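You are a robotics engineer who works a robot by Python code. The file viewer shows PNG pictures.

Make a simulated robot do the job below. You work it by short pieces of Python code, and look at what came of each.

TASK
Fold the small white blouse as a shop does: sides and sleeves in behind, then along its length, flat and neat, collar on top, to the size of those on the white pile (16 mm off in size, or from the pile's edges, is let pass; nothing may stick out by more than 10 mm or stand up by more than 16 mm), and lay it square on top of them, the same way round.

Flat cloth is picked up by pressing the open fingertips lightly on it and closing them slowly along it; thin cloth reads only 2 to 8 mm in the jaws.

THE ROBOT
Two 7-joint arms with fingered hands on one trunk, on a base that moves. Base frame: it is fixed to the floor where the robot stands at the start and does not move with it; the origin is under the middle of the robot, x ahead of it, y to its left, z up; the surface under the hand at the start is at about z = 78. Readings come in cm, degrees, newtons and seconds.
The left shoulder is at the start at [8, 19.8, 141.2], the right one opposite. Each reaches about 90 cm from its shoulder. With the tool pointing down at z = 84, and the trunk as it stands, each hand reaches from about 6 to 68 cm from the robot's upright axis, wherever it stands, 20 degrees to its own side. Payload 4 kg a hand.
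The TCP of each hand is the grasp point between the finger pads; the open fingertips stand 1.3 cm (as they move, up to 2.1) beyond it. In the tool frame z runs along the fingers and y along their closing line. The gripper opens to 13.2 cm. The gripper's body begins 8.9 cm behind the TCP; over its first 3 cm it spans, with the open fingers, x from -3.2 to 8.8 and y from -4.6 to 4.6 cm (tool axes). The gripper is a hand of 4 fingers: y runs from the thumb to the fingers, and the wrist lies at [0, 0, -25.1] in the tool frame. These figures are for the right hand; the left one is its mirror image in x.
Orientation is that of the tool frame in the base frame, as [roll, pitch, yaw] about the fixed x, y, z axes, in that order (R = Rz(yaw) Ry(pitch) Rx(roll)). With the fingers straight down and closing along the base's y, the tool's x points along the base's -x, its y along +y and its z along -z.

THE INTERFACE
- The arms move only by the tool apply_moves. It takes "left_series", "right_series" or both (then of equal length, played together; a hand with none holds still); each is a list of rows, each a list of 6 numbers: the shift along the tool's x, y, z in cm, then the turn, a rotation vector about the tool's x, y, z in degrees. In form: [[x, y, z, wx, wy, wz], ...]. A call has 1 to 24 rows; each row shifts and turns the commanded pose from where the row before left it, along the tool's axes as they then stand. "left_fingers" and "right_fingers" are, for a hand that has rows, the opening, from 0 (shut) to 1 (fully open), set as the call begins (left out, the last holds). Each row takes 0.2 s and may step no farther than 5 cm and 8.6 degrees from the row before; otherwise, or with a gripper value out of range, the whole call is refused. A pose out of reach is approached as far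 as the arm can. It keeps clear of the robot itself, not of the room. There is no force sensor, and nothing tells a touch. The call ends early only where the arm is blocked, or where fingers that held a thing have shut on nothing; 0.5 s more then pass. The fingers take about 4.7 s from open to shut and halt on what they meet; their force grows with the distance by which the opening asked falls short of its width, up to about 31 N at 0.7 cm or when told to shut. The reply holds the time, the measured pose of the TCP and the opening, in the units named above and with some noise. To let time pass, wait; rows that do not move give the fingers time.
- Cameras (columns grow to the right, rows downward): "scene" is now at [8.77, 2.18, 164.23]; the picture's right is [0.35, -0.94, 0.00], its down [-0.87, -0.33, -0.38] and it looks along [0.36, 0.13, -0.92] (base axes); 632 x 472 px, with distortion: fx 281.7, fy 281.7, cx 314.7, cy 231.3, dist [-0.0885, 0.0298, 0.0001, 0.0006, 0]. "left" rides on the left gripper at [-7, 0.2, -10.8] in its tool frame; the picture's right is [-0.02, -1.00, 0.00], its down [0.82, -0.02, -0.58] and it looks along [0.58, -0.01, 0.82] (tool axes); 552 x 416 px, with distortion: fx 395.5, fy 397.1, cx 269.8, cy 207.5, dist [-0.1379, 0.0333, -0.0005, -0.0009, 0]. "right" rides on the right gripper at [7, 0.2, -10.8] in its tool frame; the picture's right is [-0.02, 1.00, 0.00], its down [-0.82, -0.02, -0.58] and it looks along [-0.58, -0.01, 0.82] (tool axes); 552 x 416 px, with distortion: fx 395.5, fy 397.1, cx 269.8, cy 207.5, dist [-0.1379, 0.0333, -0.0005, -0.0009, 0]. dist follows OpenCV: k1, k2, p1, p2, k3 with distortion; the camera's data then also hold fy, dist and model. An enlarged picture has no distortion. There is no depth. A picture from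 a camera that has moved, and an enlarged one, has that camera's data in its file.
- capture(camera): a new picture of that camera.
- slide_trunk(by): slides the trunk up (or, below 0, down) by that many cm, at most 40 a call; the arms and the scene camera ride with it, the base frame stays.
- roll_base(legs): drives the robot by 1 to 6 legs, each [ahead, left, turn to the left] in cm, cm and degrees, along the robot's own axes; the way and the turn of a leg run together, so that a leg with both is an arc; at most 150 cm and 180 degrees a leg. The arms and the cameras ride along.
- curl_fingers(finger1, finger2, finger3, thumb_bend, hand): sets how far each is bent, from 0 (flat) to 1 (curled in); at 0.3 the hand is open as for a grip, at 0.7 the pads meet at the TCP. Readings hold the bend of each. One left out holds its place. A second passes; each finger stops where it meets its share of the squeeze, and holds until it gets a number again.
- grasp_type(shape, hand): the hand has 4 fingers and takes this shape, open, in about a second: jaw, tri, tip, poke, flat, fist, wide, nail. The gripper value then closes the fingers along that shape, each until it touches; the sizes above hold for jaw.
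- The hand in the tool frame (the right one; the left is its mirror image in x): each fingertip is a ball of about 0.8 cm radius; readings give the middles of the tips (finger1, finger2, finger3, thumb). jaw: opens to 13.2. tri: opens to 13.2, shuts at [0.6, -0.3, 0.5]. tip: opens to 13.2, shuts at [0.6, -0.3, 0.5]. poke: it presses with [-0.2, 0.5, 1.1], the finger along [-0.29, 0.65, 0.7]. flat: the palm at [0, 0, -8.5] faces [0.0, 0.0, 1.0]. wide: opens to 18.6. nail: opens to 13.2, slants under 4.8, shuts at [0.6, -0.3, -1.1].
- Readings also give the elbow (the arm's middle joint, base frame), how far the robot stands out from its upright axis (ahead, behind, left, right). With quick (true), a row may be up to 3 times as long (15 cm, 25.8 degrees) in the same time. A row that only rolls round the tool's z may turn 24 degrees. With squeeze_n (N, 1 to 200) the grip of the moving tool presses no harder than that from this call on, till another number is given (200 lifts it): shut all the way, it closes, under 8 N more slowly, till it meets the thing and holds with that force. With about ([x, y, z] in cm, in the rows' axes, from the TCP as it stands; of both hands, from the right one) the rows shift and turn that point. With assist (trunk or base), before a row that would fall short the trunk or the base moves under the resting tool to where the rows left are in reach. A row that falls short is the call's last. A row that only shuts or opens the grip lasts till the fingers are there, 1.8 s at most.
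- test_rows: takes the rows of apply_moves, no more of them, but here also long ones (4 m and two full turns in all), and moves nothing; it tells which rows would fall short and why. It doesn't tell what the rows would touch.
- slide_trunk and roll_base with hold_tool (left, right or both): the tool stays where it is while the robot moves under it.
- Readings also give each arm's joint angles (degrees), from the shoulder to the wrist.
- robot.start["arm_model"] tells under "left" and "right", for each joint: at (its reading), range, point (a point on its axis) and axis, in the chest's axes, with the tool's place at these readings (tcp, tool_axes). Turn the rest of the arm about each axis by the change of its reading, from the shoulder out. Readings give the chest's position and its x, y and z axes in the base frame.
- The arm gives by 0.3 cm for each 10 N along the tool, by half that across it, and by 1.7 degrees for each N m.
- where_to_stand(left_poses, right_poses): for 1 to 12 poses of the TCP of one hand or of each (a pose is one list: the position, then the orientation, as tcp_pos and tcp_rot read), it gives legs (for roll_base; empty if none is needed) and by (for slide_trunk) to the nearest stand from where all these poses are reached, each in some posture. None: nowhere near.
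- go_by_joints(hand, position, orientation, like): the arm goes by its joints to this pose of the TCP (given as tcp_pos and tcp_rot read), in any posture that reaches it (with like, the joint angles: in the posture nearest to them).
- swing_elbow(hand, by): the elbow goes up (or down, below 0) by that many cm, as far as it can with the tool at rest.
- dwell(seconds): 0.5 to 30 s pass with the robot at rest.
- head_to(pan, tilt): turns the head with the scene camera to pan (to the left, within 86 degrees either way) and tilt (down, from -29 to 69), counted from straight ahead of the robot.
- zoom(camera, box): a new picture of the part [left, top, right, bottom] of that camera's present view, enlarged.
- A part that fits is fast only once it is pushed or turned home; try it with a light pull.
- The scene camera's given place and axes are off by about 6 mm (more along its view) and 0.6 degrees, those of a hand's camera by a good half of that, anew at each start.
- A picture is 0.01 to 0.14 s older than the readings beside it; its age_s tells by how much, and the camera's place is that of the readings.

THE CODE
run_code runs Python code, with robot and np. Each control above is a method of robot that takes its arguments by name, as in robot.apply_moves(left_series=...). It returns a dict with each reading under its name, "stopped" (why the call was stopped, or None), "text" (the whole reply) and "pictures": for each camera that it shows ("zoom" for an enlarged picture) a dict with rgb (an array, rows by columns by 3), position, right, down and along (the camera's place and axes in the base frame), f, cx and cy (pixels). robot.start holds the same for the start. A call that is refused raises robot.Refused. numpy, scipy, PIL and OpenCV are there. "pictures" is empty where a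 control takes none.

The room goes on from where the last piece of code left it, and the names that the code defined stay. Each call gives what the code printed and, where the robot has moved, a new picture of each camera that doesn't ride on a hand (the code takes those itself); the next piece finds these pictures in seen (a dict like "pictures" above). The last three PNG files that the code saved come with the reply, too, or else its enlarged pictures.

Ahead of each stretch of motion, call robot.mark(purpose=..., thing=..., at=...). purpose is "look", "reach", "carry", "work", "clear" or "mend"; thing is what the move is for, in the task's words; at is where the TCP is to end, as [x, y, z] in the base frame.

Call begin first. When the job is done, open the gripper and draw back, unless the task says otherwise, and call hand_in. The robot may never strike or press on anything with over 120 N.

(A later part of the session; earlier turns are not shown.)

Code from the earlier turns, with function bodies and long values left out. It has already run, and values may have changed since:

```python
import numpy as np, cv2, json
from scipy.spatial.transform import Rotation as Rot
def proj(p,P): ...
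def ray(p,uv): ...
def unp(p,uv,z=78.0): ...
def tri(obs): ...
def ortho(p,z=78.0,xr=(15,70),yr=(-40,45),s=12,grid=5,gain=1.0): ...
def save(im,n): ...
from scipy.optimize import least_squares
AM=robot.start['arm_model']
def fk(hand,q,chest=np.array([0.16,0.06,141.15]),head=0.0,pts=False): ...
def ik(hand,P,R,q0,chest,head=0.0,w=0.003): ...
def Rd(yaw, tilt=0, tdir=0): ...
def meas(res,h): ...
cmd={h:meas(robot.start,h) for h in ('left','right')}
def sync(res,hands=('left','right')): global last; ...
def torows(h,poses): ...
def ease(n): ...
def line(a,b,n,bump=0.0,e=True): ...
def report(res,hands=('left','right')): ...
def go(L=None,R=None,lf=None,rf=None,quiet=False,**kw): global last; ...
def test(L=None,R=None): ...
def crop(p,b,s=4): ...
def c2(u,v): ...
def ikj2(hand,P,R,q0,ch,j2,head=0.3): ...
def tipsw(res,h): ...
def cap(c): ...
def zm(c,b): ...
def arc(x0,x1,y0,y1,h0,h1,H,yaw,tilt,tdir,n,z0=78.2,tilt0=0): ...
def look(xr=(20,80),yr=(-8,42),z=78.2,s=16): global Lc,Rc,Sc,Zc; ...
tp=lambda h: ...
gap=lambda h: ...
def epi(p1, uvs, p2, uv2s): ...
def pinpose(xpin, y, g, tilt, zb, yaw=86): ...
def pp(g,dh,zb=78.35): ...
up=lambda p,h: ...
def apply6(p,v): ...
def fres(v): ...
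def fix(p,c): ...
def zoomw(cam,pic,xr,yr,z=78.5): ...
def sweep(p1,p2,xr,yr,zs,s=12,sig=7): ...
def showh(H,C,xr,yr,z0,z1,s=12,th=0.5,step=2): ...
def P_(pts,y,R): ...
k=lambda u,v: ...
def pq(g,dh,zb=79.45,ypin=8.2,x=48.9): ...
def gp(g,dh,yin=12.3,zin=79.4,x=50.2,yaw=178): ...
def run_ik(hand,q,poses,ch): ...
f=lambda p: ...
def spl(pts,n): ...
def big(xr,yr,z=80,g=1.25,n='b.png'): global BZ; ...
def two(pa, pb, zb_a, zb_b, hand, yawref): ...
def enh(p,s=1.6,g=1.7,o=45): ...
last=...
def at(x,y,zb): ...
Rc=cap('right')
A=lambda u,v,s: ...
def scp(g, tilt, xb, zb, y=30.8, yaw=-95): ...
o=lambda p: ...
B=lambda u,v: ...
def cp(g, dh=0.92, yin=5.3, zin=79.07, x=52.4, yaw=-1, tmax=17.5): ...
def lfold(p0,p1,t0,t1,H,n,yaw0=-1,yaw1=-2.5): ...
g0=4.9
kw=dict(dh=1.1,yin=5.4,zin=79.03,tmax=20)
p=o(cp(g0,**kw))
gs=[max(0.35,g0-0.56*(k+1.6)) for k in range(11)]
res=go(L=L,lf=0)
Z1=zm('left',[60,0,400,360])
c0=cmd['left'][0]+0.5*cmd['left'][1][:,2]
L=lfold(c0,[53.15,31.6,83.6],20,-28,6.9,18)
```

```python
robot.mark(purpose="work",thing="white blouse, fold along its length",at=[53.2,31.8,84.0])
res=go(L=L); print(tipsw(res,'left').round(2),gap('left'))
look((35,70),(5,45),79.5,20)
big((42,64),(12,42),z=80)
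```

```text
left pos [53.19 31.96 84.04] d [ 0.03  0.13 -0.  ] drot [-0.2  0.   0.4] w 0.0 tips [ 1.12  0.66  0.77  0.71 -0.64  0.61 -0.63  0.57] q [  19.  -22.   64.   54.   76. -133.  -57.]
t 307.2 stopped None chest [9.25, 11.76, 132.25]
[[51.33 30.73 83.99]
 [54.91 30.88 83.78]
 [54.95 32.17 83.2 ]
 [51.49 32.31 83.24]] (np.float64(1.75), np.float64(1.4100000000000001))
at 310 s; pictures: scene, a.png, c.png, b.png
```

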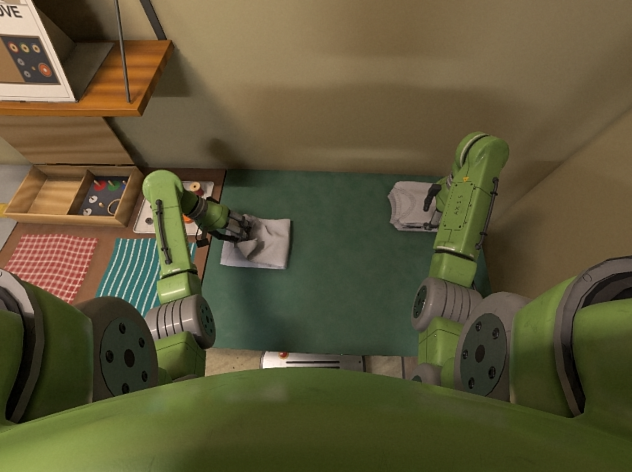

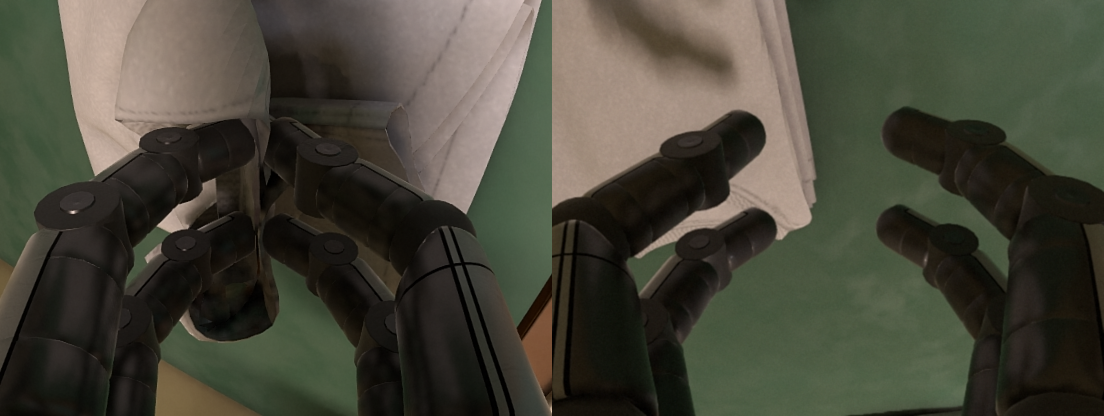

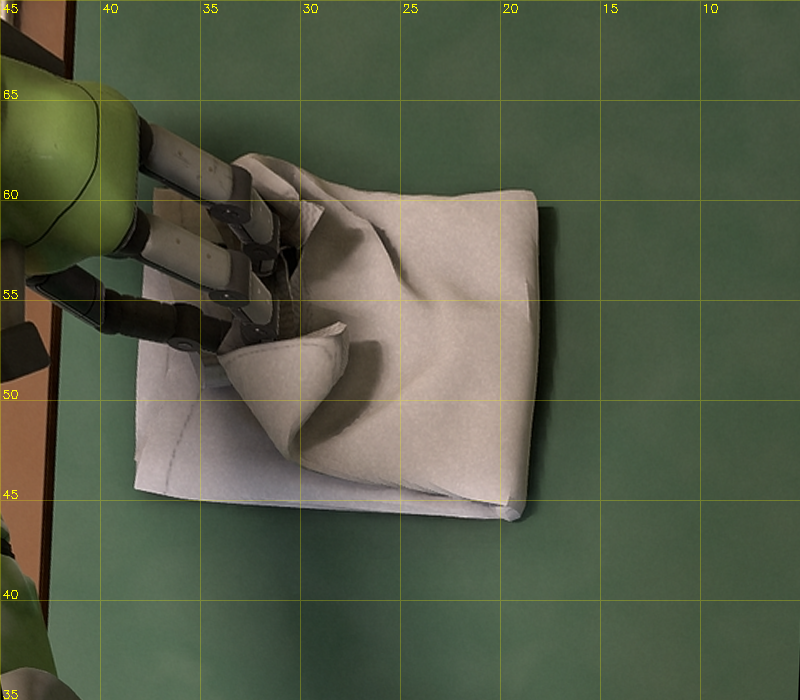

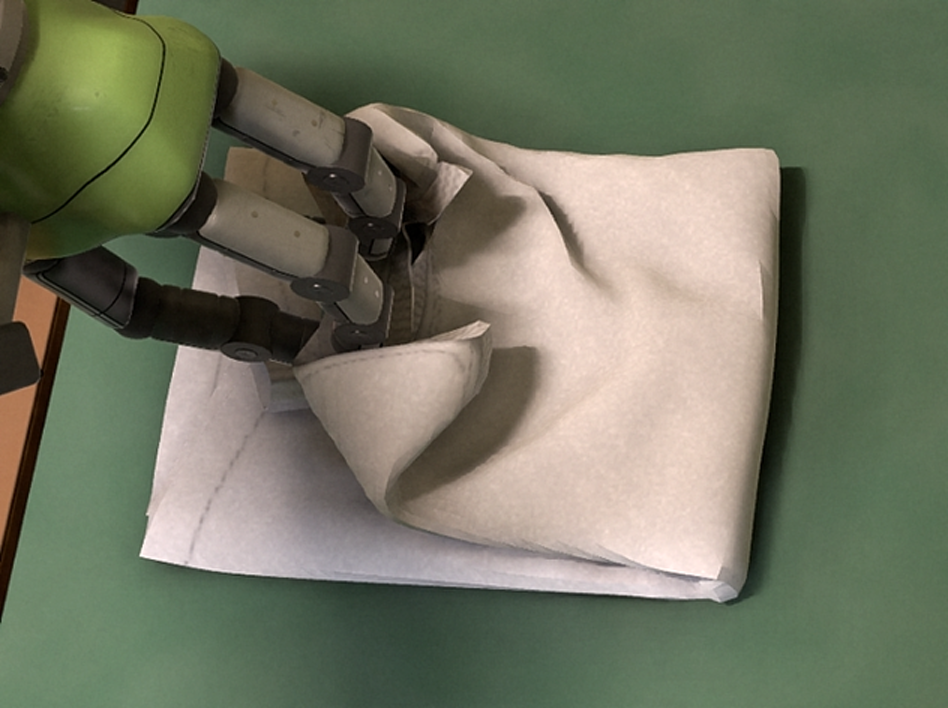

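```python
robot.mark(purpose="work",thing="white blouse, fold along its length",at=[53.2,34.0,82.7])
a=cmd['left']; Rk=Rd(-2.5,-30,87.5); b=(np.array([53.15,33.8,82.2])-0.5*Rk[:,2],Rk)
res=go(L=line(a,b,4),quiet=True)
c=(b[0]+np.array([0,0.9,0.3]),Rd(-2.5,-25,87.5)); d=(np.array([53.1,35.5,87.5]),Rd(-2.5,-12,87.5))
res=go(L=line(b,c,4,e=False)+line(c,d,5),lf=2.6/13.2)
look((35,70),(5,45),79.5,20)
big((42,64),(12,42),z=80)
```

```text
left pos [53.14 35.53 87.47] d [ 0.04  0.03 -0.03] drot [-0.3 -0.1  0.4] w 2.72 tips [ 2.07  0.42  2.1   0.47 -2.07  0.5  -2.1   0.55] q [  15.  -26.   69.   62.   66. -139.  -50.]
t 313.5 stopped None chest [9.2, 11.71, 132.13]
at 314 s; pictures: scene, a.png, c.png, b.png
```

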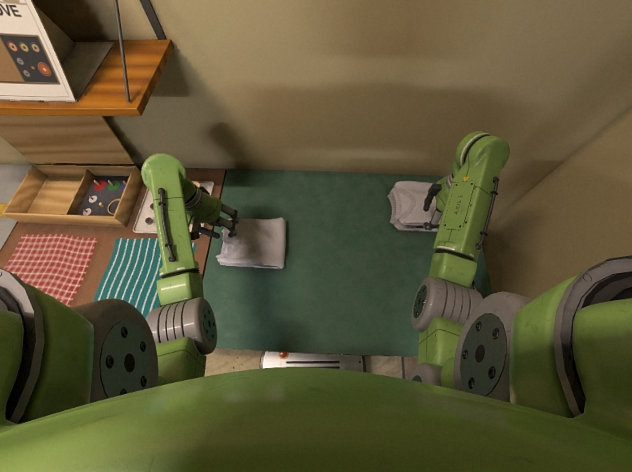

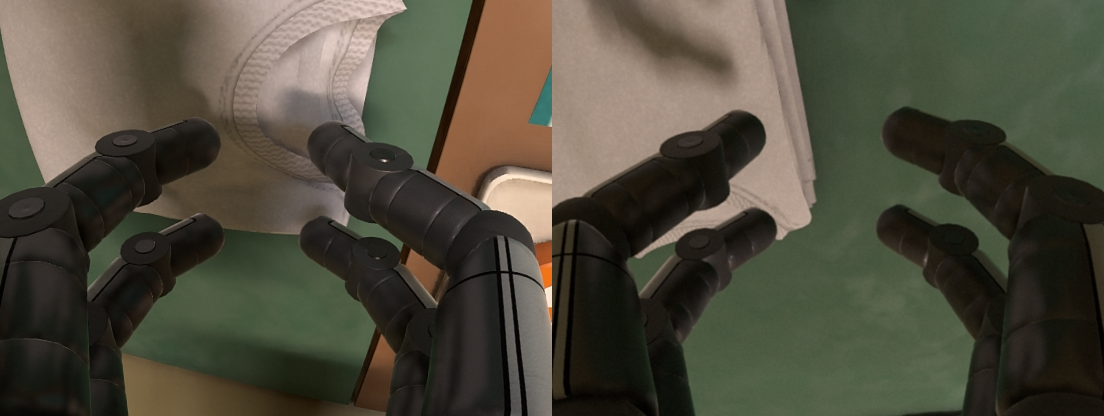

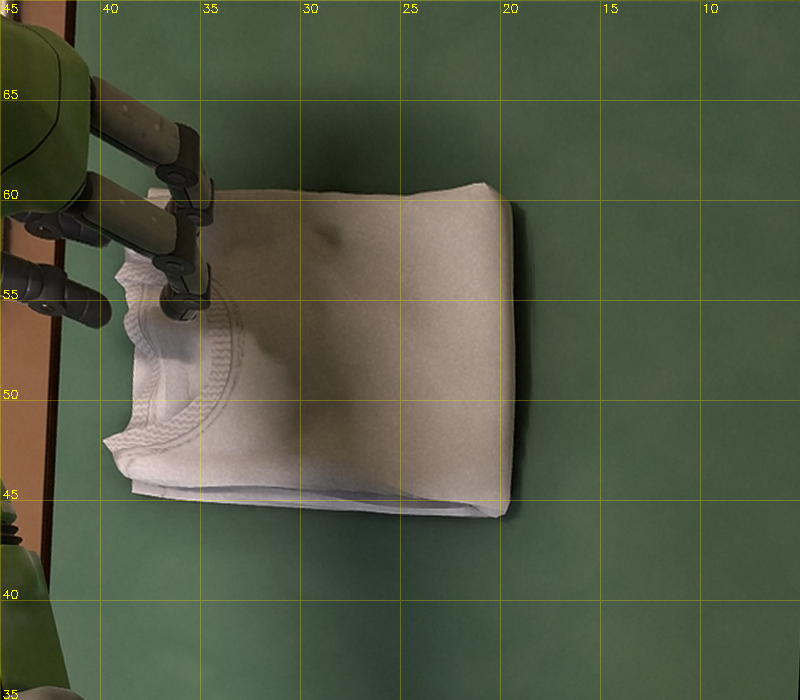

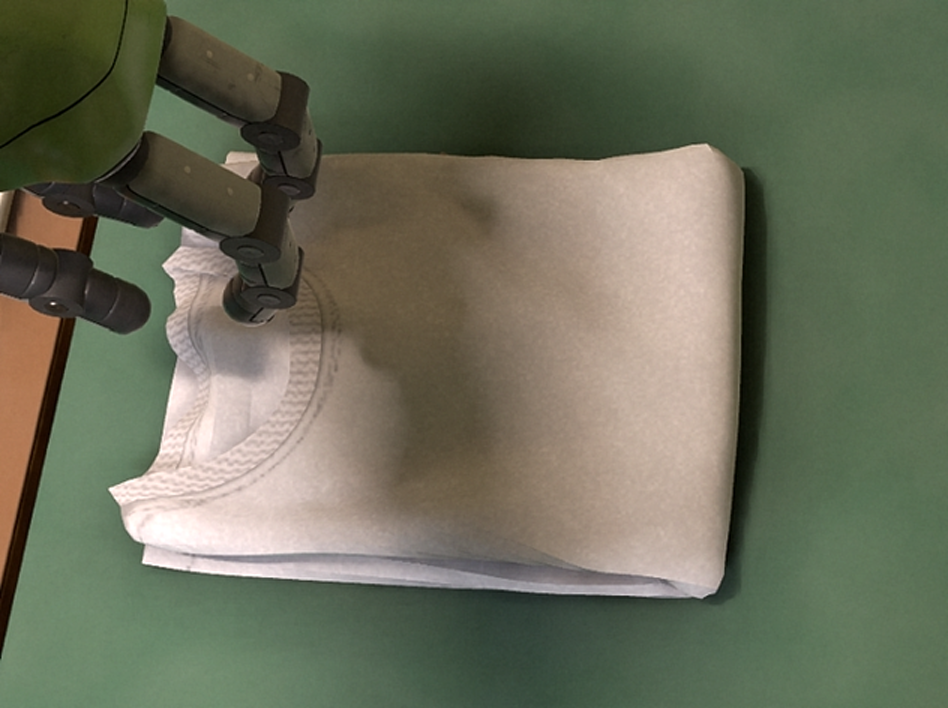

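```python
Z1=zm('left',[200,0,460,260]); Z2=zoomw('scene',cap('scene'),(43,62),(30,42),z=80)
save(np.hstack([cv2.resize(np.clip(Z1['rgb']*1.2,0,255).astype('uint8'),None,fx=1.4,fy=1.4)[:580],cv2.resize(np.clip(Z2['rgb']*1.2,0,255).astype('uint8'),None,fx=1.4,fy=1.4)[:580]]),'a.png')
Lc=cap('left')
save(ortho(Lc,80,(42,66),(16,42),30,2,1.2),'b.png')
```

```text
at 314 s; pictures: a.png, b.png
```

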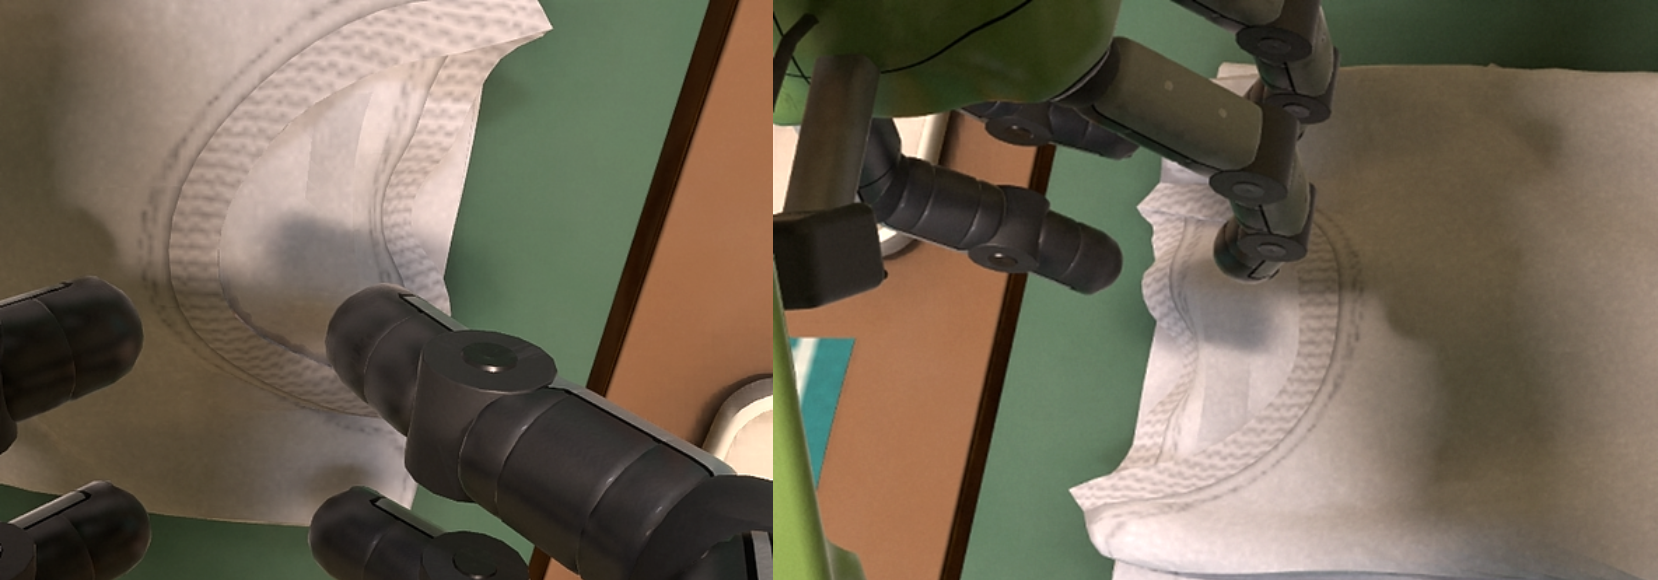

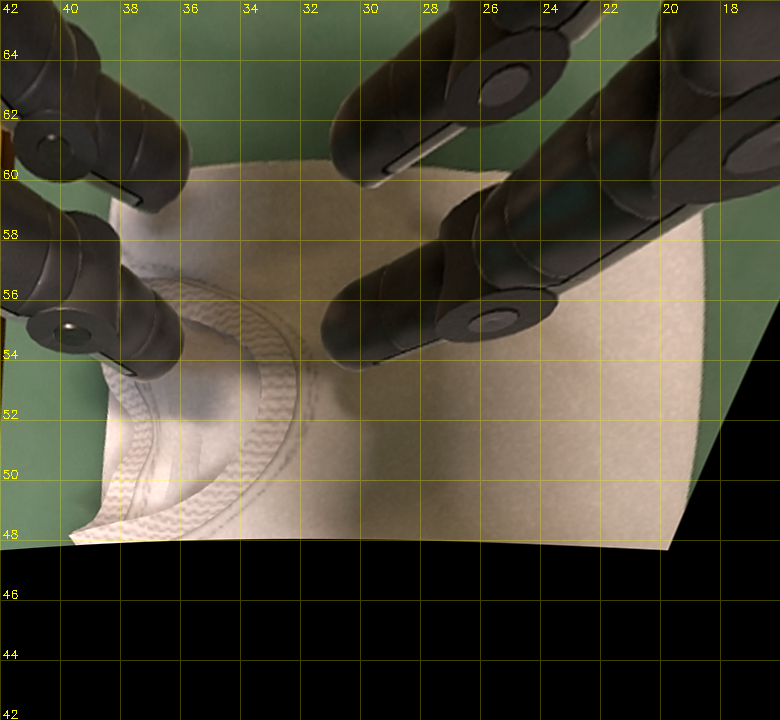

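```python
B=lambda u,v:np.array([u-773,v])/1.4
print('near tip',tri([(Z1,A(552,30,1.4)),(Z2,B(1070,489))]))
print('band cross',tri([(Z1,A(444,56,1.4)),(Z2,B(1163,461))]))
# neckline inner edge, back band seam
print(epi(Z1,[A(219,250,1.4),A(240,170,1.4),A(300,108,1.4),A(250,325,1.4)],Z2,[B(*p) for p in [(1200,452),(1245,425),(1280,385),(1296,340),(1299,300),(1290,265)]]))
Z5=zoomw('scene',cap('scene'),(43,62),(17,41),z=80); Zl=zm('left',[0,0,420,260])
H,C=sweep(Z5,Zl,(46,62),(18,41),np.arange(78,84,0.1),s=12,sig=8)
save(showh(H,C,(46,62),(18,41),78,84,s=12,th=0.35),'b.png')
```

```text
near tip (array([48.25, 39.92, 79.04]), [array([ 3.8, -3.5]), array([ 2.7, -2.2])])
band cross (array([48.94, 37.81, 78.8 ]), [array([-2.3,  3.1]), array([-1.6,  2.1])])
[(np.float64(0.1), array([52.1, 33.8, 81.8])), (np.float64(0.0), array([50.7, 34.1, 81.1])), (np.float64(0.1), array([49.7, 35.2, 80.2])), (np.float64(9.9), array([53.9, 34.4, 81.4]))]
at 314 s; pictures: b.png
```

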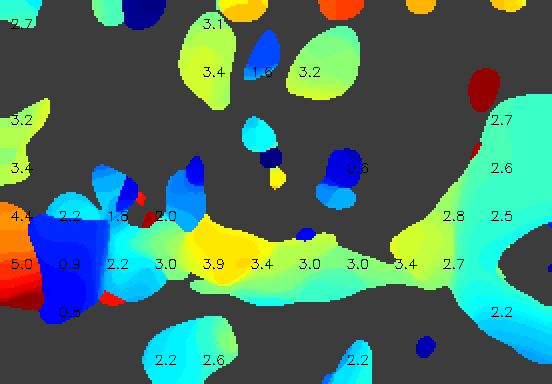

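```python
def fg(g,dh=1.3,yin=23.1,zin=79.42,x=52.3,yaw=178,tmax=27):
    t=min(tmax,np.degrees(np.arcsin(min(1,dh/(g+1.6))))); R=Rd(yaw,t,yaw-90); s_=np.sign(R[1,1])
    return (np.array([x,yin,zin+0.8])-R@np.array([0,s_*(g/2+0.8),0.5]),R)
def hp(x,y,z,th,t):  # contact point, heading th (deg, + = trailer points back toward -x), tilt
    R=Rd(180+th,t,90+th); return (np.array([x,y,z])-0.5*R[:,2],R)
keys=[up(fg(3.5),4),fg(0),hp(60,12,83,20,35),hp(66.5,-3,85,22,35),hp(64.5,-16,88,0,35),hp(64.1,-32,84.5,-1,30)]
for bx in (9.2,14,17,19):
    c_=np.array([bx,11.7,132.2]); q=np.array(last['right_joint angles']); print('base',bx)
    prev=(cmd['right'][0]+[bx-9.2,0,0],cmd['right'][1])
    for k in keys:
        for p,r_ in line(prev,k,4,e=False): q,e=ik('right',p,r_,q,c_)
        prev=k; pts=fk('right',q,c_,pts=True)[2]
        print('  ',p.round(1),q.round(),round(e,2),pts[3].round(1),pts[5].round(1))
```

```text
base 9.2
   [52.2 20.5 84.1] [-32.  -0.  30.  78. 150. 123.  85.] 0.0 [ 26.5  -2.1 102.5] [ 52.   14.1 108.4]
   [52.3 22.2 80.3] [-30.  16. -12. 101. 163. 112.  89.] 2.01 [25.3 -3.3 99.6] [ 51.6  12.  104.2]
   [60.1 11.7 83.4] [ -8.  31. -12.  81. 163. 135.  35.] 1.44 [ 34.6  -5.7 103.2] [ 65.   -1.5 105.1]
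   [66.6 -3.3 85.4] [  9.  49. -14.  56. 159. 137.  12.] 0.0 [ 41.8 -11.9 109.3] [ 72.  -16.6 106. ]
   [ 64.5 -16.3  88.4] [ 25.  39. -11.  73. 151. 152.  12.] 0.0 [ 36.9 -17.5 106.3] [ 64.5 -30.7 109. ]
   [ 64.1 -32.2  84.9] [ 38.  63. -12.  28. 163. 119.  11.] 0.19 [ 40.8 -26.7 116.5] [ 63.7 -44.7 106.8]
base 14
   [52.2 20.5 84.1] [-36.  -8.  30.  87. 148. 125.  88.] 0.0 [ 27.9  -3.7 101.5] [ 52.   14.1 108.4]
   [52.3 22.2 80.3] [-34.   9. -12. 109. 163. 112.  93.] 1.61 [26.5 -5.  98.7] [ 51.7  11.8 103.9]
   [60.1 11.7 83.4] [ -8.  23. -12.  92. 163. 138.  36.] 0.47 [ 34.9  -6.2 100.9] [ 65.1  -1.7 104.3]
   [66.6 -3.3 85.4] [ 10.  37. -14.  75. 147. 154.   3.] 0.0 [ 41.7 -11.5 104.9] [ 72.  -16.6 106. ]
   [ 64.5 -16.3  88.4] [ 28.  39. -25.  92. 142. 163.   3.] 0.86 [ 37.8 -16.5 103.6] [ 64.6 -30.6 108.4]
   [ 64.1 -32.2  84.9] [ 41.  54. -23.  60. 148. 142.  -1.] 0.0 [ 40.8 -24.7 109.6] [ 63.9 -44.8 106.7]
base 17
   [52.2 20.5 84.1] [-39. -12.  30.  92. 147. 125.  90.] 0.0 [ 28.9  -4.8 101. ] [ 52.   14.1 108.4]
   [52.3 22.2 80.3] [-36.   5. -12. 113. 163. 110.  96.] 1.44 [27.4 -6.2 98.4] [ 51.7  11.7 103.8]
   [60.1 11.7 83.4] [ -9.  18. -12.  99. 163. 139.  36.] 0.1 [35.  -6.5 99.8] [ 65.   -1.8 104.1]
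   [66.6 -3.3 85.4] [ 10.  24.   2.  76. 140. 163.  -4.] 0.01 [ 41.9 -11.2 103.3] [ 72.  -16.6 106. ]
   [ 64.5 -16.3  88.4] [ 30.   4.  38.  61. 141. 163.  -1.] 0.0 [ 38.  -15.6 105.4] [ 64.5 -30.7 109. ]
   [ 64.1 -32.2  84.9] [ 43.  28.  21.  43. 145. 146.  -6.] 0.0 [ 41.6 -23.8 109.1] [ 63.9 -44.8 106.7]
base 19
   [52.2 20.5 84.1] [-41. -15.  30.  95. 147. 125.  92.] 0.0 [ 29.7  -5.6 100.8] [ 52.   14.1 108.4]
   [52.3 22.2 80.3] [-39.   2. -12. 116. 163. 109.  98.] 1.35 [28.  -7.2 98.3] [ 51.7  11.7 103.7]
   [60.1 11.7 83.4] [ -9.  15. -13. 104. 163. 140.  37.] 0.0 [35.1 -6.7 99.3] [ 65.   -1.8 104. ]
   [66.6 -3.3 85.4] [ 11.  34. -25.  94. 140. 163.  -4.] 0.96 [ 42.  -10.9 102.2] [ 72.1 -16.5 105.3]
   [ 64.5 -16.3  88.4] [ 30.  30. -25. 102. 143. 163.   2.] 3.29 [ 38.3 -14.8 101.2] [ 64.4 -30.1 106.7]
   [ 64.1 -32.2  84.9] [ 45.  46. -25.  77. 132. 161. -18.] 0.0 [ 42.1 -23.2 106.1] [ 63.9 -44.8 106.7]
at 314 s; pictures: none, as the robot has not moved
```

```python
print(AM['right']['range'])
def tst(hand,keys,n=3):
    prev=cmd[hand];P=[]
    for k in keys: P+=line(prev,k,n,e=False);prev=k
    return P
P=tst('right',keys,4)
test(R=P)
def scan(hand,pose,c_,n=40,seed=0):
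    rs=np.random.RandomState(seed);lo,hi=np.array(AM[hand]['range']).T;out=[]
    q0=np.array(last[hand+'_joint angles'])
    for i in range(n):
        q=np.clip(q0+rs.randn(7)*[30,30,50,20,30,30,80],lo+2,hi-2)
        q,e=ik(hand,pose[0],pose[1],q,c_,w=0.0005)
        if e<0.1: out.append(q)
    return sorted(out,key=lambda q:q[2])
for k in (keys[1],keys[4],keys[5]):
    print(k[0].round(1))
    for q in scan('right',k,np.array([15,11.7,132.2]),14): print('   ',q.round(),fk('right',q,np.array([15,11.7,132.2]),pts=True)[2][3].round())
```

```text
[[-107.0, 107.0], [-66.0, 124.0], [-26.0, 95.0], [2.0, 147.0], [-164.0, 164.0], [-164.0, 164.0], [-172.0, 172.0]]
right hand would fall short: row 8, 9, 10, 11, 12, 13 (row 8: joint 5 at its end (1 is at the shoulder); short by 0.9 cm and 3.0 degrees; another posture of the arm reaches the last pose; with assist the robot looks for a place from which the rows are in reach)
right fingertips at the last pose, as now bent (base frame): [[62.3, -29.8, 85.7], [65.9, -29.8, 85.8], [65.8, -34.3, 83.2], [62.1, -34.2, 83.2]]
[52.3 22.2 80.3]
[ 64.5 -16.3  88.4]
    [ 28.  12.  27.  65. 141. 163.   1.] [ 38. -16. 105.]
    [ 28.  12.  27.  65. 141. 163.   1.] [ 38. -16. 105.]
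    [ 28.  12.  27.  65. 141. 163.   1.] [ 38. -16. 105.]
    [ 28.   3.  50.  44. 153. 148.  11.] [ 37. -16. 108.]
    [ 28.   3.  53.  41. 154. 146.  12.] [ 37. -16. 109.]
    [ 28.   3.  53.  41. 155. 146.  12.] [ 37. -16. 109.]
    [ 28.   2.  56.  38. 156. 144.  12.] [ 37. -16. 109.]
    [ 28.   1.  59.  35. 157. 142.  13.] [ 38. -16. 110.]
    [ 28.   1.  62.  31. 158. 140.  14.] [ 38. -16. 111.]
    [  28.    1.   79.    3.   74. -125.  -74.] [ 38. -16. 116.]
    [  28.    1.   79.    3.   74. -125.  -74.] [ 38. -16. 116.]
    [  28.    1.   79.    3.   74. -125.  -74.] [ 38. -16. 116.]
    [  28.    1.   79.    3.   74. -125.  -74.] [ 38. -16. 116.]
[ 64.1 -32.2  84.9]
    [ 42.  41.  -1.  53. 146. 146.  -4.] [ 41. -24. 109.]
    [ 42.  35.  13.  43. 148. 142.  -2.] [ 41. -24. 110.]
    [ 42.  33.  20.  37. 150. 139.  -0.] [ 41. -24. 111.]
    [ 42.  31.  25.  31. 152. 136.   1.] [ 41. -25. 112.]
    [ 42.  31.  28.  28. 153. 135.   2.] [ 41. -25. 112.]
    [ 42.  31.  28.  28. 153. 134.   2.] [ 41. -25. 112.]
    [ 42.  30.  29.  26. 154. 134.   2.] [ 41. -25. 112.]
    [ 42.  30.  32.  22. 155. 131.   3.] [ 41. -25. 113.]
    [ 42.  30.  33.  22. 155. 131.   3.] [ 42. -25. 113.]
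    [ 42.  30.  34.  20. 156. 130.   4.] [ 42. -25. 114.]
    [  42.   32.   42.    3.   63. -120.  -91.] [ 42. -25. 117.]
    [  42.   32.   42.    3.   63. -120.  -91.] [ 42. -25. 117.]
    [  42.   32.   42.    3.   63. -120.  -91.] [ 42. -25. 117.]
    [  42.   32.   42.    3.   63. -120.  -91.] [ 42. -25. 117.]
at 314 s; pictures: scene
```

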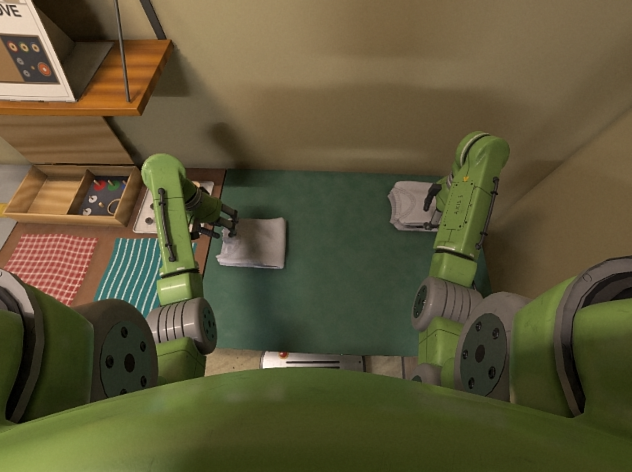

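```python
def minj5(pose,c_,hand='right',q0=None):
    lo,hi=np.array(AM[hand]['range']).T; hi=hi.copy(); hi[4]=200; lo=lo+1;hi=hi-1
    q0=np.array([-30,5,20,85,150,120,80.]) if q0 is None else q0
    def f(q):
        p,r_=fk(hand,q,c_)
        return np.r_[p-pose[0],Rot.from_matrix(r_@pose[1].T).as_rotvec()*30,0.002*(q[4]-100)]
    s=least_squares(f,np.clip(q0,lo+.1,hi-.1),bounds=(lo,hi)); return s.x,np.linalg.norm(s.fun[:6])
for bx in (9.2,17):
  for cz in (124,132,141):
    c_=np.array([bx,11.7,cz])
    print(bx,cz,[ (t,minj5(fg(0,tmax=t),c_)[0][[2,4]].round().tolist(),round(minj5(fg(0,tmax=t),c_)[1],1)) for t in (15,20,24,27)])
```

```text
9.2 124 [(15, [-12.0, 138.0], np.float64(0.0)), (20, [-12.0, 146.0], np.float64(0.0)), (24, [-12.0, 153.0], np.float64(0.0)), (27, [-12.0, 158.0], np.float64(0.0))]
9.2 132 [(15, [-12.0, 152.0], np.float64(0.0)), (20, [-12.0, 159.0], np.float64(0.0)), (24, [-12.0, 164.0], np.float64(0.0)), (27, [-12.0, 169.0], np.float64(0.0))]
9.2 141 [(15, [-12.0, 163.0], np.float64(0.0)), (20, [-12.0, 170.0], np.float64(0.0)), (24, [-12.0, 175.0], np.float64(0.0)), (27, [-12.0, 179.0], np.float64(0.0))]
17 124 [(15, [-12.0, 132.0], np.float64(0.0)), (20, [-12.0, 143.0], np.float64(0.0)), (24, [-12.0, 150.0], np.float64(0.0)), (27, [-12.0, 156.0], np.float64(0.0))]
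17 132 [(15, [-12.0, 150.0], np.float64(0.0)), (20, [-12.0, 157.0], np.float64(0.0)), (24, [-12.0, 163.0], np.float64(0.0)), (27, [-12.0, 167.0], np.float64(0.0))]
17 141 [(15, [-12.0, 161.0], np.float64(0.0)), (20, [-12.0, 168.0], np.float64(0.0)), (24, [-12.0, 173.0], np.float64(0.0)), (27, [-12.0, 177.0], np.float64(0.0))]
at 314 s; pictures: none, as the robot has not moved
```

```python
def scurve(p0,xa1=64.6,ya1=3.0,l=13.0,th0=-2,th1=-1.5,n=20,z1=84.5,t0=27,t1=27):
    a0=np.array([p0[0]-l*np.sin(np.radians(th0)),p0[1]+l*np.cos(np.radians(th0))]); D=a0[1]-ya1
    u=np.linspace(0,1,200)
    from scipy.interpolate import CubicHermiteSpline as CH
    cs=CH([0,1],[a0[0],xa1],[np.tan(np.radians(th0))*D,np.tan(np.radians(th1))*D])
    th=np.arctan(cs(u,1)/D); hx=cs(u)+l*np.sin(th); hy=a0[1]-D*u-l*np.cos(th)
    s=np.r_[0,np.cumsum(np.hypot(np.diff(hx),np.diff(hy)))]; s/=s[-1]; out=[]
    for t in ease(n):
        I=lambda v:np.interp(t,s,v)
        z=p0[2]+1.4*min(1,t/0.12)+(z1-p0[2]-1.4)*np.clip((t-0.65)/0.35,0,1)**1.5
        out.append(hp(I(hx),I(hy),z,np.degrees(I(th)),t0+(t1-t0)*t))
    return out
S1=scurve([52.3,22.3,80.1])
S2=[hp(x,y,z,-1.5,27) for x,y,z in spl([[64.25,-10,84.5],[64.2,-14,87],[64.1,-20,87.5],[64.0,-27,86],[63.9,-32,84.8]],10)]
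def seg(a,b,p):
    t=np.clip((p-a)@(b-a)/((b-a)@(b-a)),0,1); return np.linalg.norm(a+t*(b-a)-p)
for bx,cz in ((9.2,124),(14,124)):
    c_=np.array([bx,11.7,cz]); q=minj5(fg(0),c_)[0]; print(bx,cz)
    for p,r_ in [fg(0)]+S1[1::2]+S2[1::2]:
        q,e=ik('right',p,r_,q,c_,w=0.001); pts=fk('right',q,c_,pts=True)[2]
        d=min(min(seg(pts[1],pts[3],np.array([26,-31,z])),seg(pts[3],pts[5],np.array([26,-31,z]))) for z in range(90,130,2))
        print('  ',p.round(1),q.round(),round(e,2),pts[3].round(1),'rack',round(d,1))
```

```text
9.2 124
   [52.3 22.2 80.3] [-28.  19. -12. 111. 158. 128.  83.] 0.0 [26.6 -2.9 91.8] rack 24.6
   [54.  20.3 81.3] [-24.  22. -12. 107. 156. 135.  69.] 0.0 [28.9 -2.8 92.6] rack 24.6
   [56.4 18.1 81.9] [-20.  28. -12. 101. 152. 144.  51.] 0.0 [31.9 -2.8 93.9] rack 24.6
   [59.3 15.2 81.9] [-15.  34. -14.  92. 148. 150.  33.] 0.0 [35.2 -3.1 95.7] rack 24.4
   [62.4 11.7 81.9] [-11.  41. -15.  83. 145. 153.  20.] 0.0 [38.2 -4.  97.8] rack 24.2
   [65.1  7.6 81.9] [ -6.  46. -16.  75. 144. 152.  13.] 0.0 [40.6 -5.6 99.7] rack 23.7
   [67.2  3.2 81.9] [ -1.  49. -17.  70. 144. 150.  10.] 0.0 [ 41.9  -7.6 100.9] rack 23.1
   [67.9 -1.4 82.4] [  4.  49. -17.  71. 143. 152.   9.] 0.0 [ 41.9  -9.8 100.9] rack 22.2
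   [67.3 -5.4 83.3] [  9.  46. -16.  78. 139. 158.   8.] 0.0 [ 40.4 -11.8  99.6] rack 21.2
   [65.8 -8.4 84.2] [ 13.  46. -25.  91. 136. 163.  11.] 0.35 [ 38.2 -13.   98.1] rack 20.3
   [ 64.3 -10.2  84.9] [ 16.  42. -25.  98. 137. 163.  16.] 1.19 [ 36.1 -13.6  96.7] rack 19.5
   [ 64.2 -13.   87. ] [ 19.  45. -25.  95. 138. 163.  14.] 2.82 [ 36.9 -14.9  97.5] rack 18.7
   [ 64.1 -18.1  88. ] [ 24.  50. -25.  88. 137. 163.   8.] 3.72 [ 38.1 -17.6  99.4] rack 17.2
   [ 64.  -23.9  87.3] [ 30.  56. -25.  77. 135. 163.  -0.] 2.75 [ 39.1 -20.9 101.9] rack 15.3
   [ 64.  -28.9  86. ] [ 35.  59. -25.  71. 132. 163.  -7.] 0.81 [ 39.2 -23.3 103.5] rack 13.8
   [ 63.9 -32.2  85.2] [ 37.  62. -24.  64. 136. 157.  -6.] 0.0 [ 39.3 -25.1 105. ] rack 12.8
14 124
   [52.3 22.2 80.3] [-32.  12. -12. 119. 157. 129.  86.] 0.0 [27.9 -4.3 90.8] rack 23.3
   [54.  20.3 81.3] [-27.  15. -12. 117. 154. 138.  71.] 0.0 [30.  -3.9 91.3] rack 23.3
   [56.4 18.1 81.9] [-22.  21. -12. 111. 149. 148.  51.] 0.0 [33.  -3.6 92.2] rack 23.3
   [59.3 15.2 81.9] [-17.  26. -13. 104. 141. 158.  30.] 0.0 [36.1 -3.7 93.5] rack 23.3
   [62.4 11.7 81.9] [-12.  38. -25. 101. 136. 163.  14.] 0.27 [38.9 -4.5 95.1] rack 23.3
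   [65.1  7.6 81.9] [ -7.  42. -25.  94. 135. 163.   6.] 0.73 [41.2 -5.8 96.5] rack 23.2
   [67.2  3.2 81.9] [ -1.  44. -25.  89. 134. 163.   2.] 0.82 [42.6 -7.6 97.4] rack 23.0
   [67.9 -1.4 82.4] [  4.  45. -25.  89. 135. 163.   2.] 1.22 [42.6 -9.7 97.4] rack 22.5
   [67.3 -5.4 83.3] [ 10.  42. -25.  94. 136. 163.   6.] 2.08 [ 41.1 -11.4  96.5] rack 21.9
   [65.8 -8.4 84.2] [ 14.  37. -25. 102. 137. 163.  11.] 2.9 [ 38.6 -12.4  95. ] rack 21.2
   [ 64.3 -10.2  84.9] [ 18.  33. -25. 110. 138. 163.  17.] 3.43 [ 36.3 -12.6  93.8] rack 20.6
   [ 64.2 -13.   87. ] [ 21.  35. -25. 108. 139. 163.  14.] 5.22 [ 36.9 -13.8  94.3] rack 19.9
   [ 64.1 -18.1  88. ] [ 27.  39. -25. 102. 139. 163.   8.] 6.48 [ 38.2 -16.3  95.6] rack 18.6
   [ 64.  -23.9  87.3] [ 33.  47. -25.  89. 136. 163.  -1.] 5.98 [ 40.2 -19.9  98.2] rack 17.1
   [ 64.  -28.9  86. ] [ 37.  54. -25.  76. 133. 163.  -9.] 4.22 [ 41.7 -23.2 101.2] rack 15.7
   [ 63.9 -32.2  85.2] [ 40.  58. -25.  70. 131. 163. -13.] 2.73 [ 41.9 -25.1 102.8] rack 14.8
at 314 s; pictures: none, as the robot has not moved
```

```python
def feas(pose,c_,q0,hand='right'):
    out=[];q=np.array(q0,float)
    for j3 in range(-24,95,6):
        def f(v):
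            qq=np.r_[v[:2],j3,v[2:]];p,r_=fk(hand,qq,c_)
            return np.r_[p-pose[0],Rot.from_matrix(r_@pose[1].T).as_rotvec()*30]
        s=least_squares(f,np.r_[q[:2],q[3:]],method='lm'); qq=np.r_[s.x[:2],j3,s.x[2:]]
        if np.linalg.norm(s.fun)<0.05:
            q=qq
            out.append((j3,qq))
    return out
lo,hi=np.array(AM['right']['range']).T
for bx,cz in ((9.2,124),(14,124),(14,128),(17,128)):
    c_=np.array([bx,11.7,cz]); q=minj5(fg(0),c_)[0]; print(bx,cz)
    for pose in [fg(0),S1[5],S1[11],S1[-1],S2[4],S2[-1]]:
        q,e=ik('right',pose[0],pose[1],q,c_,w=0.001)
        F=feas(pose,c_,q); ok=[(j,qq) for j,qq in F if np.all(qq>lo+1) and np.all(qq<hi-1)]
        print('  ',pose[0].round(1),[j for j,_ in ok], 'best margin',max([min((hi-qq)[4:6]) for _,qq in ok],default=-1).__round__())
```

```text
9.2 124
   [52.3 22.2 80.3] [-24, -18, -12, -6, 0, 6, 12, 18, 24, 30, 36] best margin 6
   [59.3 15.2 81.9] [-24, -18, -12, -6, 0, 6, 12, 18, 24, 30, 36, 42, 48, 54, 60] best margin 15
   [67.2  3.2 81.9] [-24, -18, -12, -6, 0, 6, 12, 18, 24, 30, 36, 42, 48] best margin 17
   [ 64.3 -10.2  84.9] [] best margin -1
   [ 64.1 -21.   87.9] [48, 54, 60, 66, 72] best margin 17
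   [ 63.9 -32.2  85.2] [-24, -18, -12, -6, 0, 6, 12, 18, 24, 30, 36] best margin 18
14 124
   [52.3 22.2 80.3] [-24, -18, -12, -6, 0, 6, 12, 18, 24, 30, 36, 42] best margin 7
   [59.3 15.2 81.9] [-24, -18, -12, -6, 0, 6, 12, 18, 24, 30, 36, 42, 48, 54, 60, 66, 72] best margin 15
   [67.2  3.2 81.9] [] best margin -1
   [ 64.3 -10.2  84.9] [54, 60, 66, 72, 78, 84, 90] best margin 16
   [ 64.1 -21.   87.9] [66, 72, 78, 84] best margin 16
   [ 63.9 -32.2  85.2] [42, 48, 54, 60] best margin 19
14 128
   [52.3 22.2 80.3] [-24, -18, -12, -6, 0] best margin 1
   [59.3 15.2 81.9] [-24, -18, -12, -6, 0, 6, 12, 18, 24, 30, 36, 42, 48, 54] best margin 12
   [67.2  3.2 81.9] [-24, -18, -12, -6, 0, 6, 12, 18, 24, 30, 36, 42, 48, 54, 60] best margin 16
   [ 64.3 -10.2  84.9] [18, 24, 30, 36, 42, 48, 54, 60, 66, 72, 78] best margin 15
   [ 64.1 -21.   87.9] [48, 54, 60, 66, 72, 78] best margin 17
   [ 63.9 -32.2  85.2] [] best margin -1
17 128
   [52.3 22.2 80.3] [-24, -18, -12, -6, 0, 6] best margin 2
   [59.3 15.2 81.9] [-24, -18, -12, -6, 0, 6, 12, 18, 24, 30, 36, 42, 48, 54] best margin 13
   [67.2  3.2 81.9] [-24, -18, -12, -6, 0, 6, 12, 18, 24, 30, 36, 42, 48, 54, 60, 66, 72] best margin 16
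   [ 64.3 -10.2  84.9] [36, 42, 48, 54, 60, 66, 72, 78, 84, 90] best margin 15
   [ 64.1 -21.   87.9] [60, 66, 72, 78, 84, 90] best margin 16
   [ 63.9 -32.2  85.2] [36, 42, 48, 54, 60] best margin 18
at 314 s; pictures: none, as the robot has not moved
```

```python
robot.mark(purpose="reach",thing="fold end of the white blouse",at=[52.3,20.4,80.2])
pre=up(fg(3.5),12.5)
R=line(cmd['right'],pre,16,bump=1.0)
bL=(np.array([56.0,39.5,86.8]),Rd(-2.5,-10,87.5))
L=line(cmd['left'],bL,8)+[bL]*8
test(L,R)
res=go(L=L,R=R)
if not res['stopped']:
    res=robot.slide_trunk(by=-8,hold_tool='left'); print(res['stopped']); sync(res); report(res,['left','right'])
look((35,80),(-42,45),80,9)
save(ortho(Rc,79.4,(42,64),(10,30),36,2,1.2),'b.png')
```

```text
every row is in reach
left fingertips at the last pose, as now bent (base frame): [[54.1, 37.4, 86.6], [57.7, 37.3, 86.7], [57.9, 41.4, 85.9], [54.3, 41.6, 85.9]]
right fingertips at the last pose, as now bent (base frame): [[50.5, 23.1, 92.7], [54.1, 23.1, 92.8], [53.9, 18.0, 91.4], [50.2, 18.2, 91.4]]
left pos [56.   39.51 86.78] d [ 0.    0.01 -0.02] drot [-0.6 -0.1  0.3] w 2.72 tips [ 2.07  0.42  2.1   0.47 -2.07  0.5  -2.1   0.55] q [  18.  -15.   62.   58.   63. -139.  -54.]
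right pos [52.2  20.47 92.55] d [-0.01 -0.04 -0.  ] drot [ 0.  -0.2  0. ] w 3.48 tips [ 2.5   0.49  2.53  0.45 -2.6   0.54 -2.59  0.52] q [-32.  -4.  45.  78. 137. 142.  74.]
t 317.9 stopped None chest [9.24, 11.85, 132.2]
None
left pos [56.01 39.48 86.83] d [0. 0. 0.] drot [0. 0. 0.] w 2.72 tips [ 2.07  0.42  2.1   0.47 -2.07  0.5  -2.1   0.55] q [  18.  -17.   74.   54.   73. -150.  -44.]
right pos [52.17 20.41 85.4 ] d [0. 0. 0.] drot [0. 0. 0.] w 3.48 tips [ 2.5   0.49  2.53  0.45 -2.6   0.54 -2.59  0.52] q [-32.  -1.  38.  82. 138. 141.  75.]
t 321.4 stopped None chest [9.23, 11.86, 126.57]
at 321 s; pictures: scene, a.png, c.png, b.png
```

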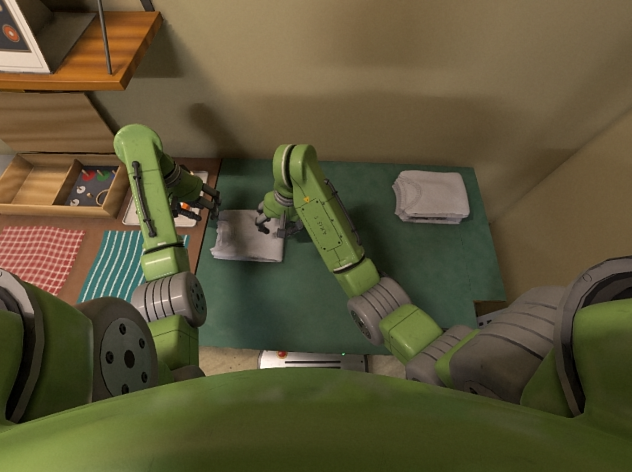

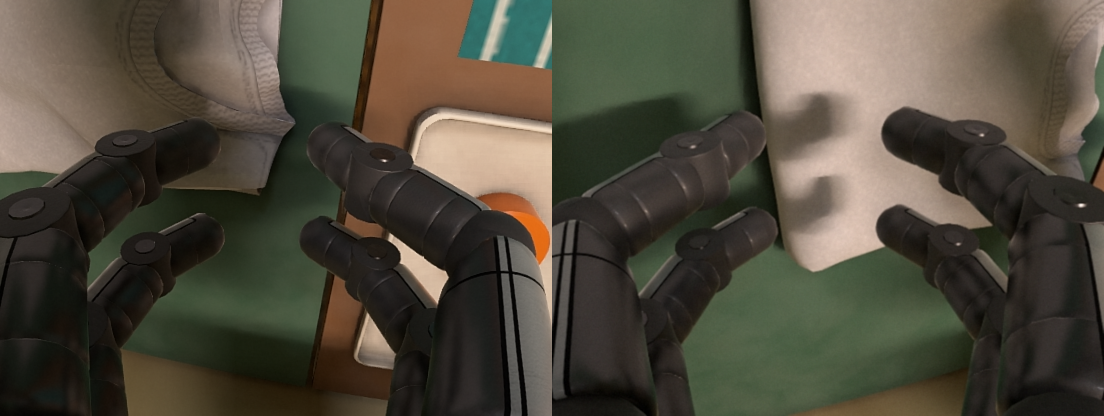

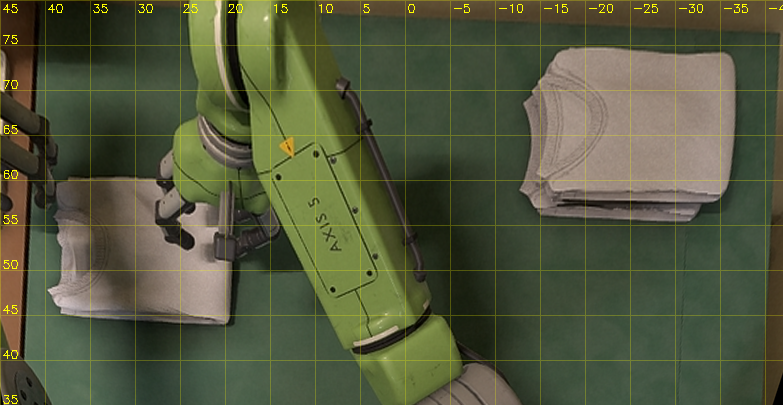

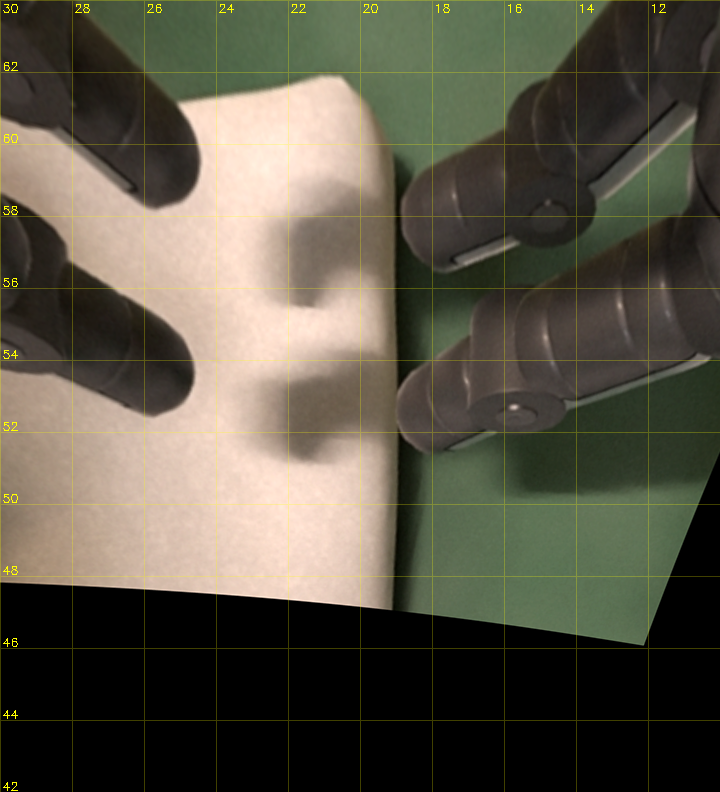

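```python
r=robot.capture(camera='right'); print(r['text'][:1500])
```

```text
taken
at 321 s; pictures: none, as the robot has not moved
```

```python
print(last['text'])
kw=dict(yin=22.8,x=52.4)
P=line(cmd['right'],fg(3.5,**kw),2)+[fg(2.4,**kw),fg(1.4,**kw),fg(0,**kw)]+S1[1::2]+S2[1::2]
r=robot.test_rows(right_series=torows('right',P)); print(r['text']); print([k for k in r.keys()])
```

```text
t: 321.4
left_tcp_pos: [56.01, 39.48, 86.83]
left_tcp_rot: [169.4, -0.1, -2.2]
left_grip_width: 2.72
left_shape: jaw
left_bend: [0.62, 0.62, 0.62, 0.62]
left_fingertips: [[-1.83, 2.07, 0.42], [1.76, 2.1, 0.47], [1.87, -2.07, 0.5], [-1.84, -2.1, 0.55]]
left_joint angles: [17.8, -17.0, 73.5, 54.2, 73.1, -150.5, -43.7]
left_elbow: [27.5, 34.9, 104.3]
right_tcp_pos: [52.17, 20.41, 85.4]
right_tcp_rot: [165.3, 0.2, 178.0]
right_grip_width: 3.48
right_shape: jaw
right_bend: [0.59, 0.59, 0.59, 0.59]
right_fingertips: [[1.85, 2.5, 0.49], [-1.85, 2.53, 0.45], [-1.8, -2.6, 0.54], [1.98, -2.59, 0.52]]
right_joint angles: [-32.3, -1.2, 37.5, 82.1, 138.2, 140.9, 74.9]
right_elbow: [27.6, -1.3, 98.4]
right hand out of reach, approached as far as the arm can: row 1
trunk travel left (down, up): [-67.5, 16.5]
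robot x, y, heading: [9.15, 11.65, 0.2]
stands out: [53.0, 28.0, 39.0, 29.0]
chest position: [9.23, 11.86, 126.57]
chest axes: [[1.0, -0.0006, -0.0019], [0.0006, 1.0, -0.0009], [0.0019, 0.0009, 1.0]]
head pan, tilt: [-0.1, 64.0]
every row is in reach
right fingertips at the last pose, as now bent (base frame): [[62.2, -29.7, 85.8], [65.8, -29.7, 85.9], [65.6, -34.3, 83.5], [61.9, -34.2, 83.5]]
['stopped', 'text', 'every row is in reach', 'right fingertips at the last pose, as now bent (base frame)', 'pictures']
at 321 s; pictures: scene
```

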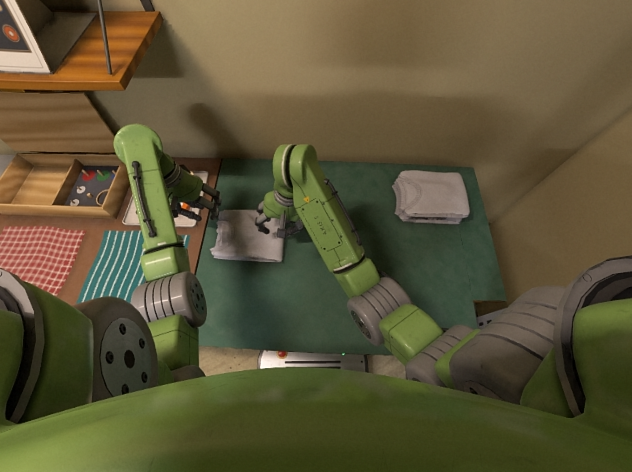

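```python
Sp=zoomw('scene',cap('scene'),(54,74),(-38,-10),z=82.3); PILE=Sp
save(ortho(Sp,82.3,(53,76),(-39,-10),30,2,1.2),'b.png')
p=fg(3.5,**kw)
res=go(R=line(cmd['right'],up(p,1.8),4))
print(res['chest position'])
```

```text
right pos [52.34 20.2  81.88] d [ 0.03 -0.01  0.03] drot [-0.1 -0.1 -0. ] w 3.48 tips [ 2.5   0.49  2.53  0.45 -2.6   0.54 -2.59  0.52] q [-32.  -0.  32.  82. 144. 132.  80.]
t 322.7 stopped None chest [9.23, 11.86, 126.57]
[9.23, 11.86, 126.57]
at 323 s; pictures: scene, b.png
```

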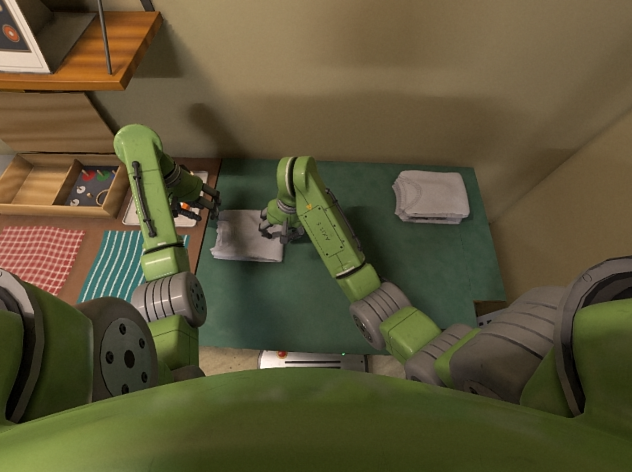

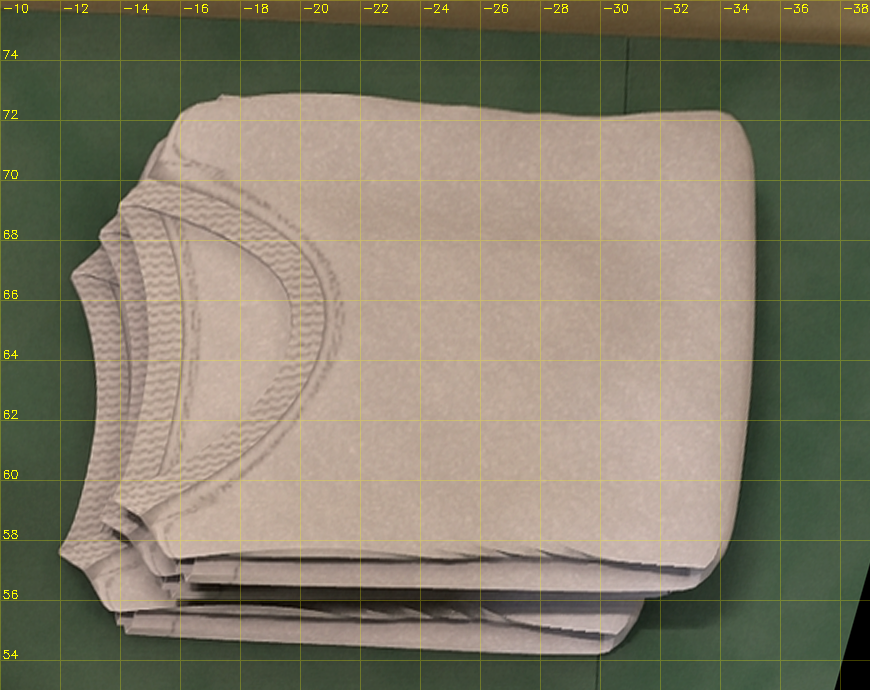

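```python
res=go(R=line(cmd['right'],up(p,0.3),3)+[p]); print(tipsw(res,'right').round(2))
gs=[max(0.7,3.5-0.56*(k+1.3)) for k in range(9)]
R=[fg(g,**kw) for g in gs]
res=go(R=R,rf=0); print(tipsw(res,'right').round(2),gap('right'))
look((35,70),(5,45),79.5,20)
big((42,64),(12,42),z=80)
```

```text
right pos [52.29 20.2  80.1 ] d [-0.02 -0.01  0.05] drot [ 0.  -0.1  0. ] w 3.49 tips [ 2.5   0.49  2.53  0.45 -2.6   0.54 -2.59  0.52] q [-32.  -0.  29.  82. 147. 128.  82.]
t 323.8 stopped None chest [9.22, 11.85, 126.58]
[[50.53 22.81 80.26]
 [54.23 22.69 80.31]
 [54.01 17.76 78.92]
 [50.23 17.9  78.93]]
right pos [52.33 21.53 80.25] d [-0.03 -0.02  0.11] drot [-0.1  0.   0.1] w 0.0 tips [ 1.29  0.71  1.1   0.57 -0.71  0.59 -0.42  0.44] q [-28.  -2.  24.  88. 164. 118.  85.]
t 326.2 stopped None chest [9.19, 11.84, 126.21]
[[50.56 23.06 80.2 ]
 [54.17 22.71 80.24]
 [54.13 21.1  79.4 ]
 [50.54 21.41 79.67]] (np.float64(1.71), np.float64(1.81))
at 327 s; pictures: scene, a.png, c.png, b.png
```

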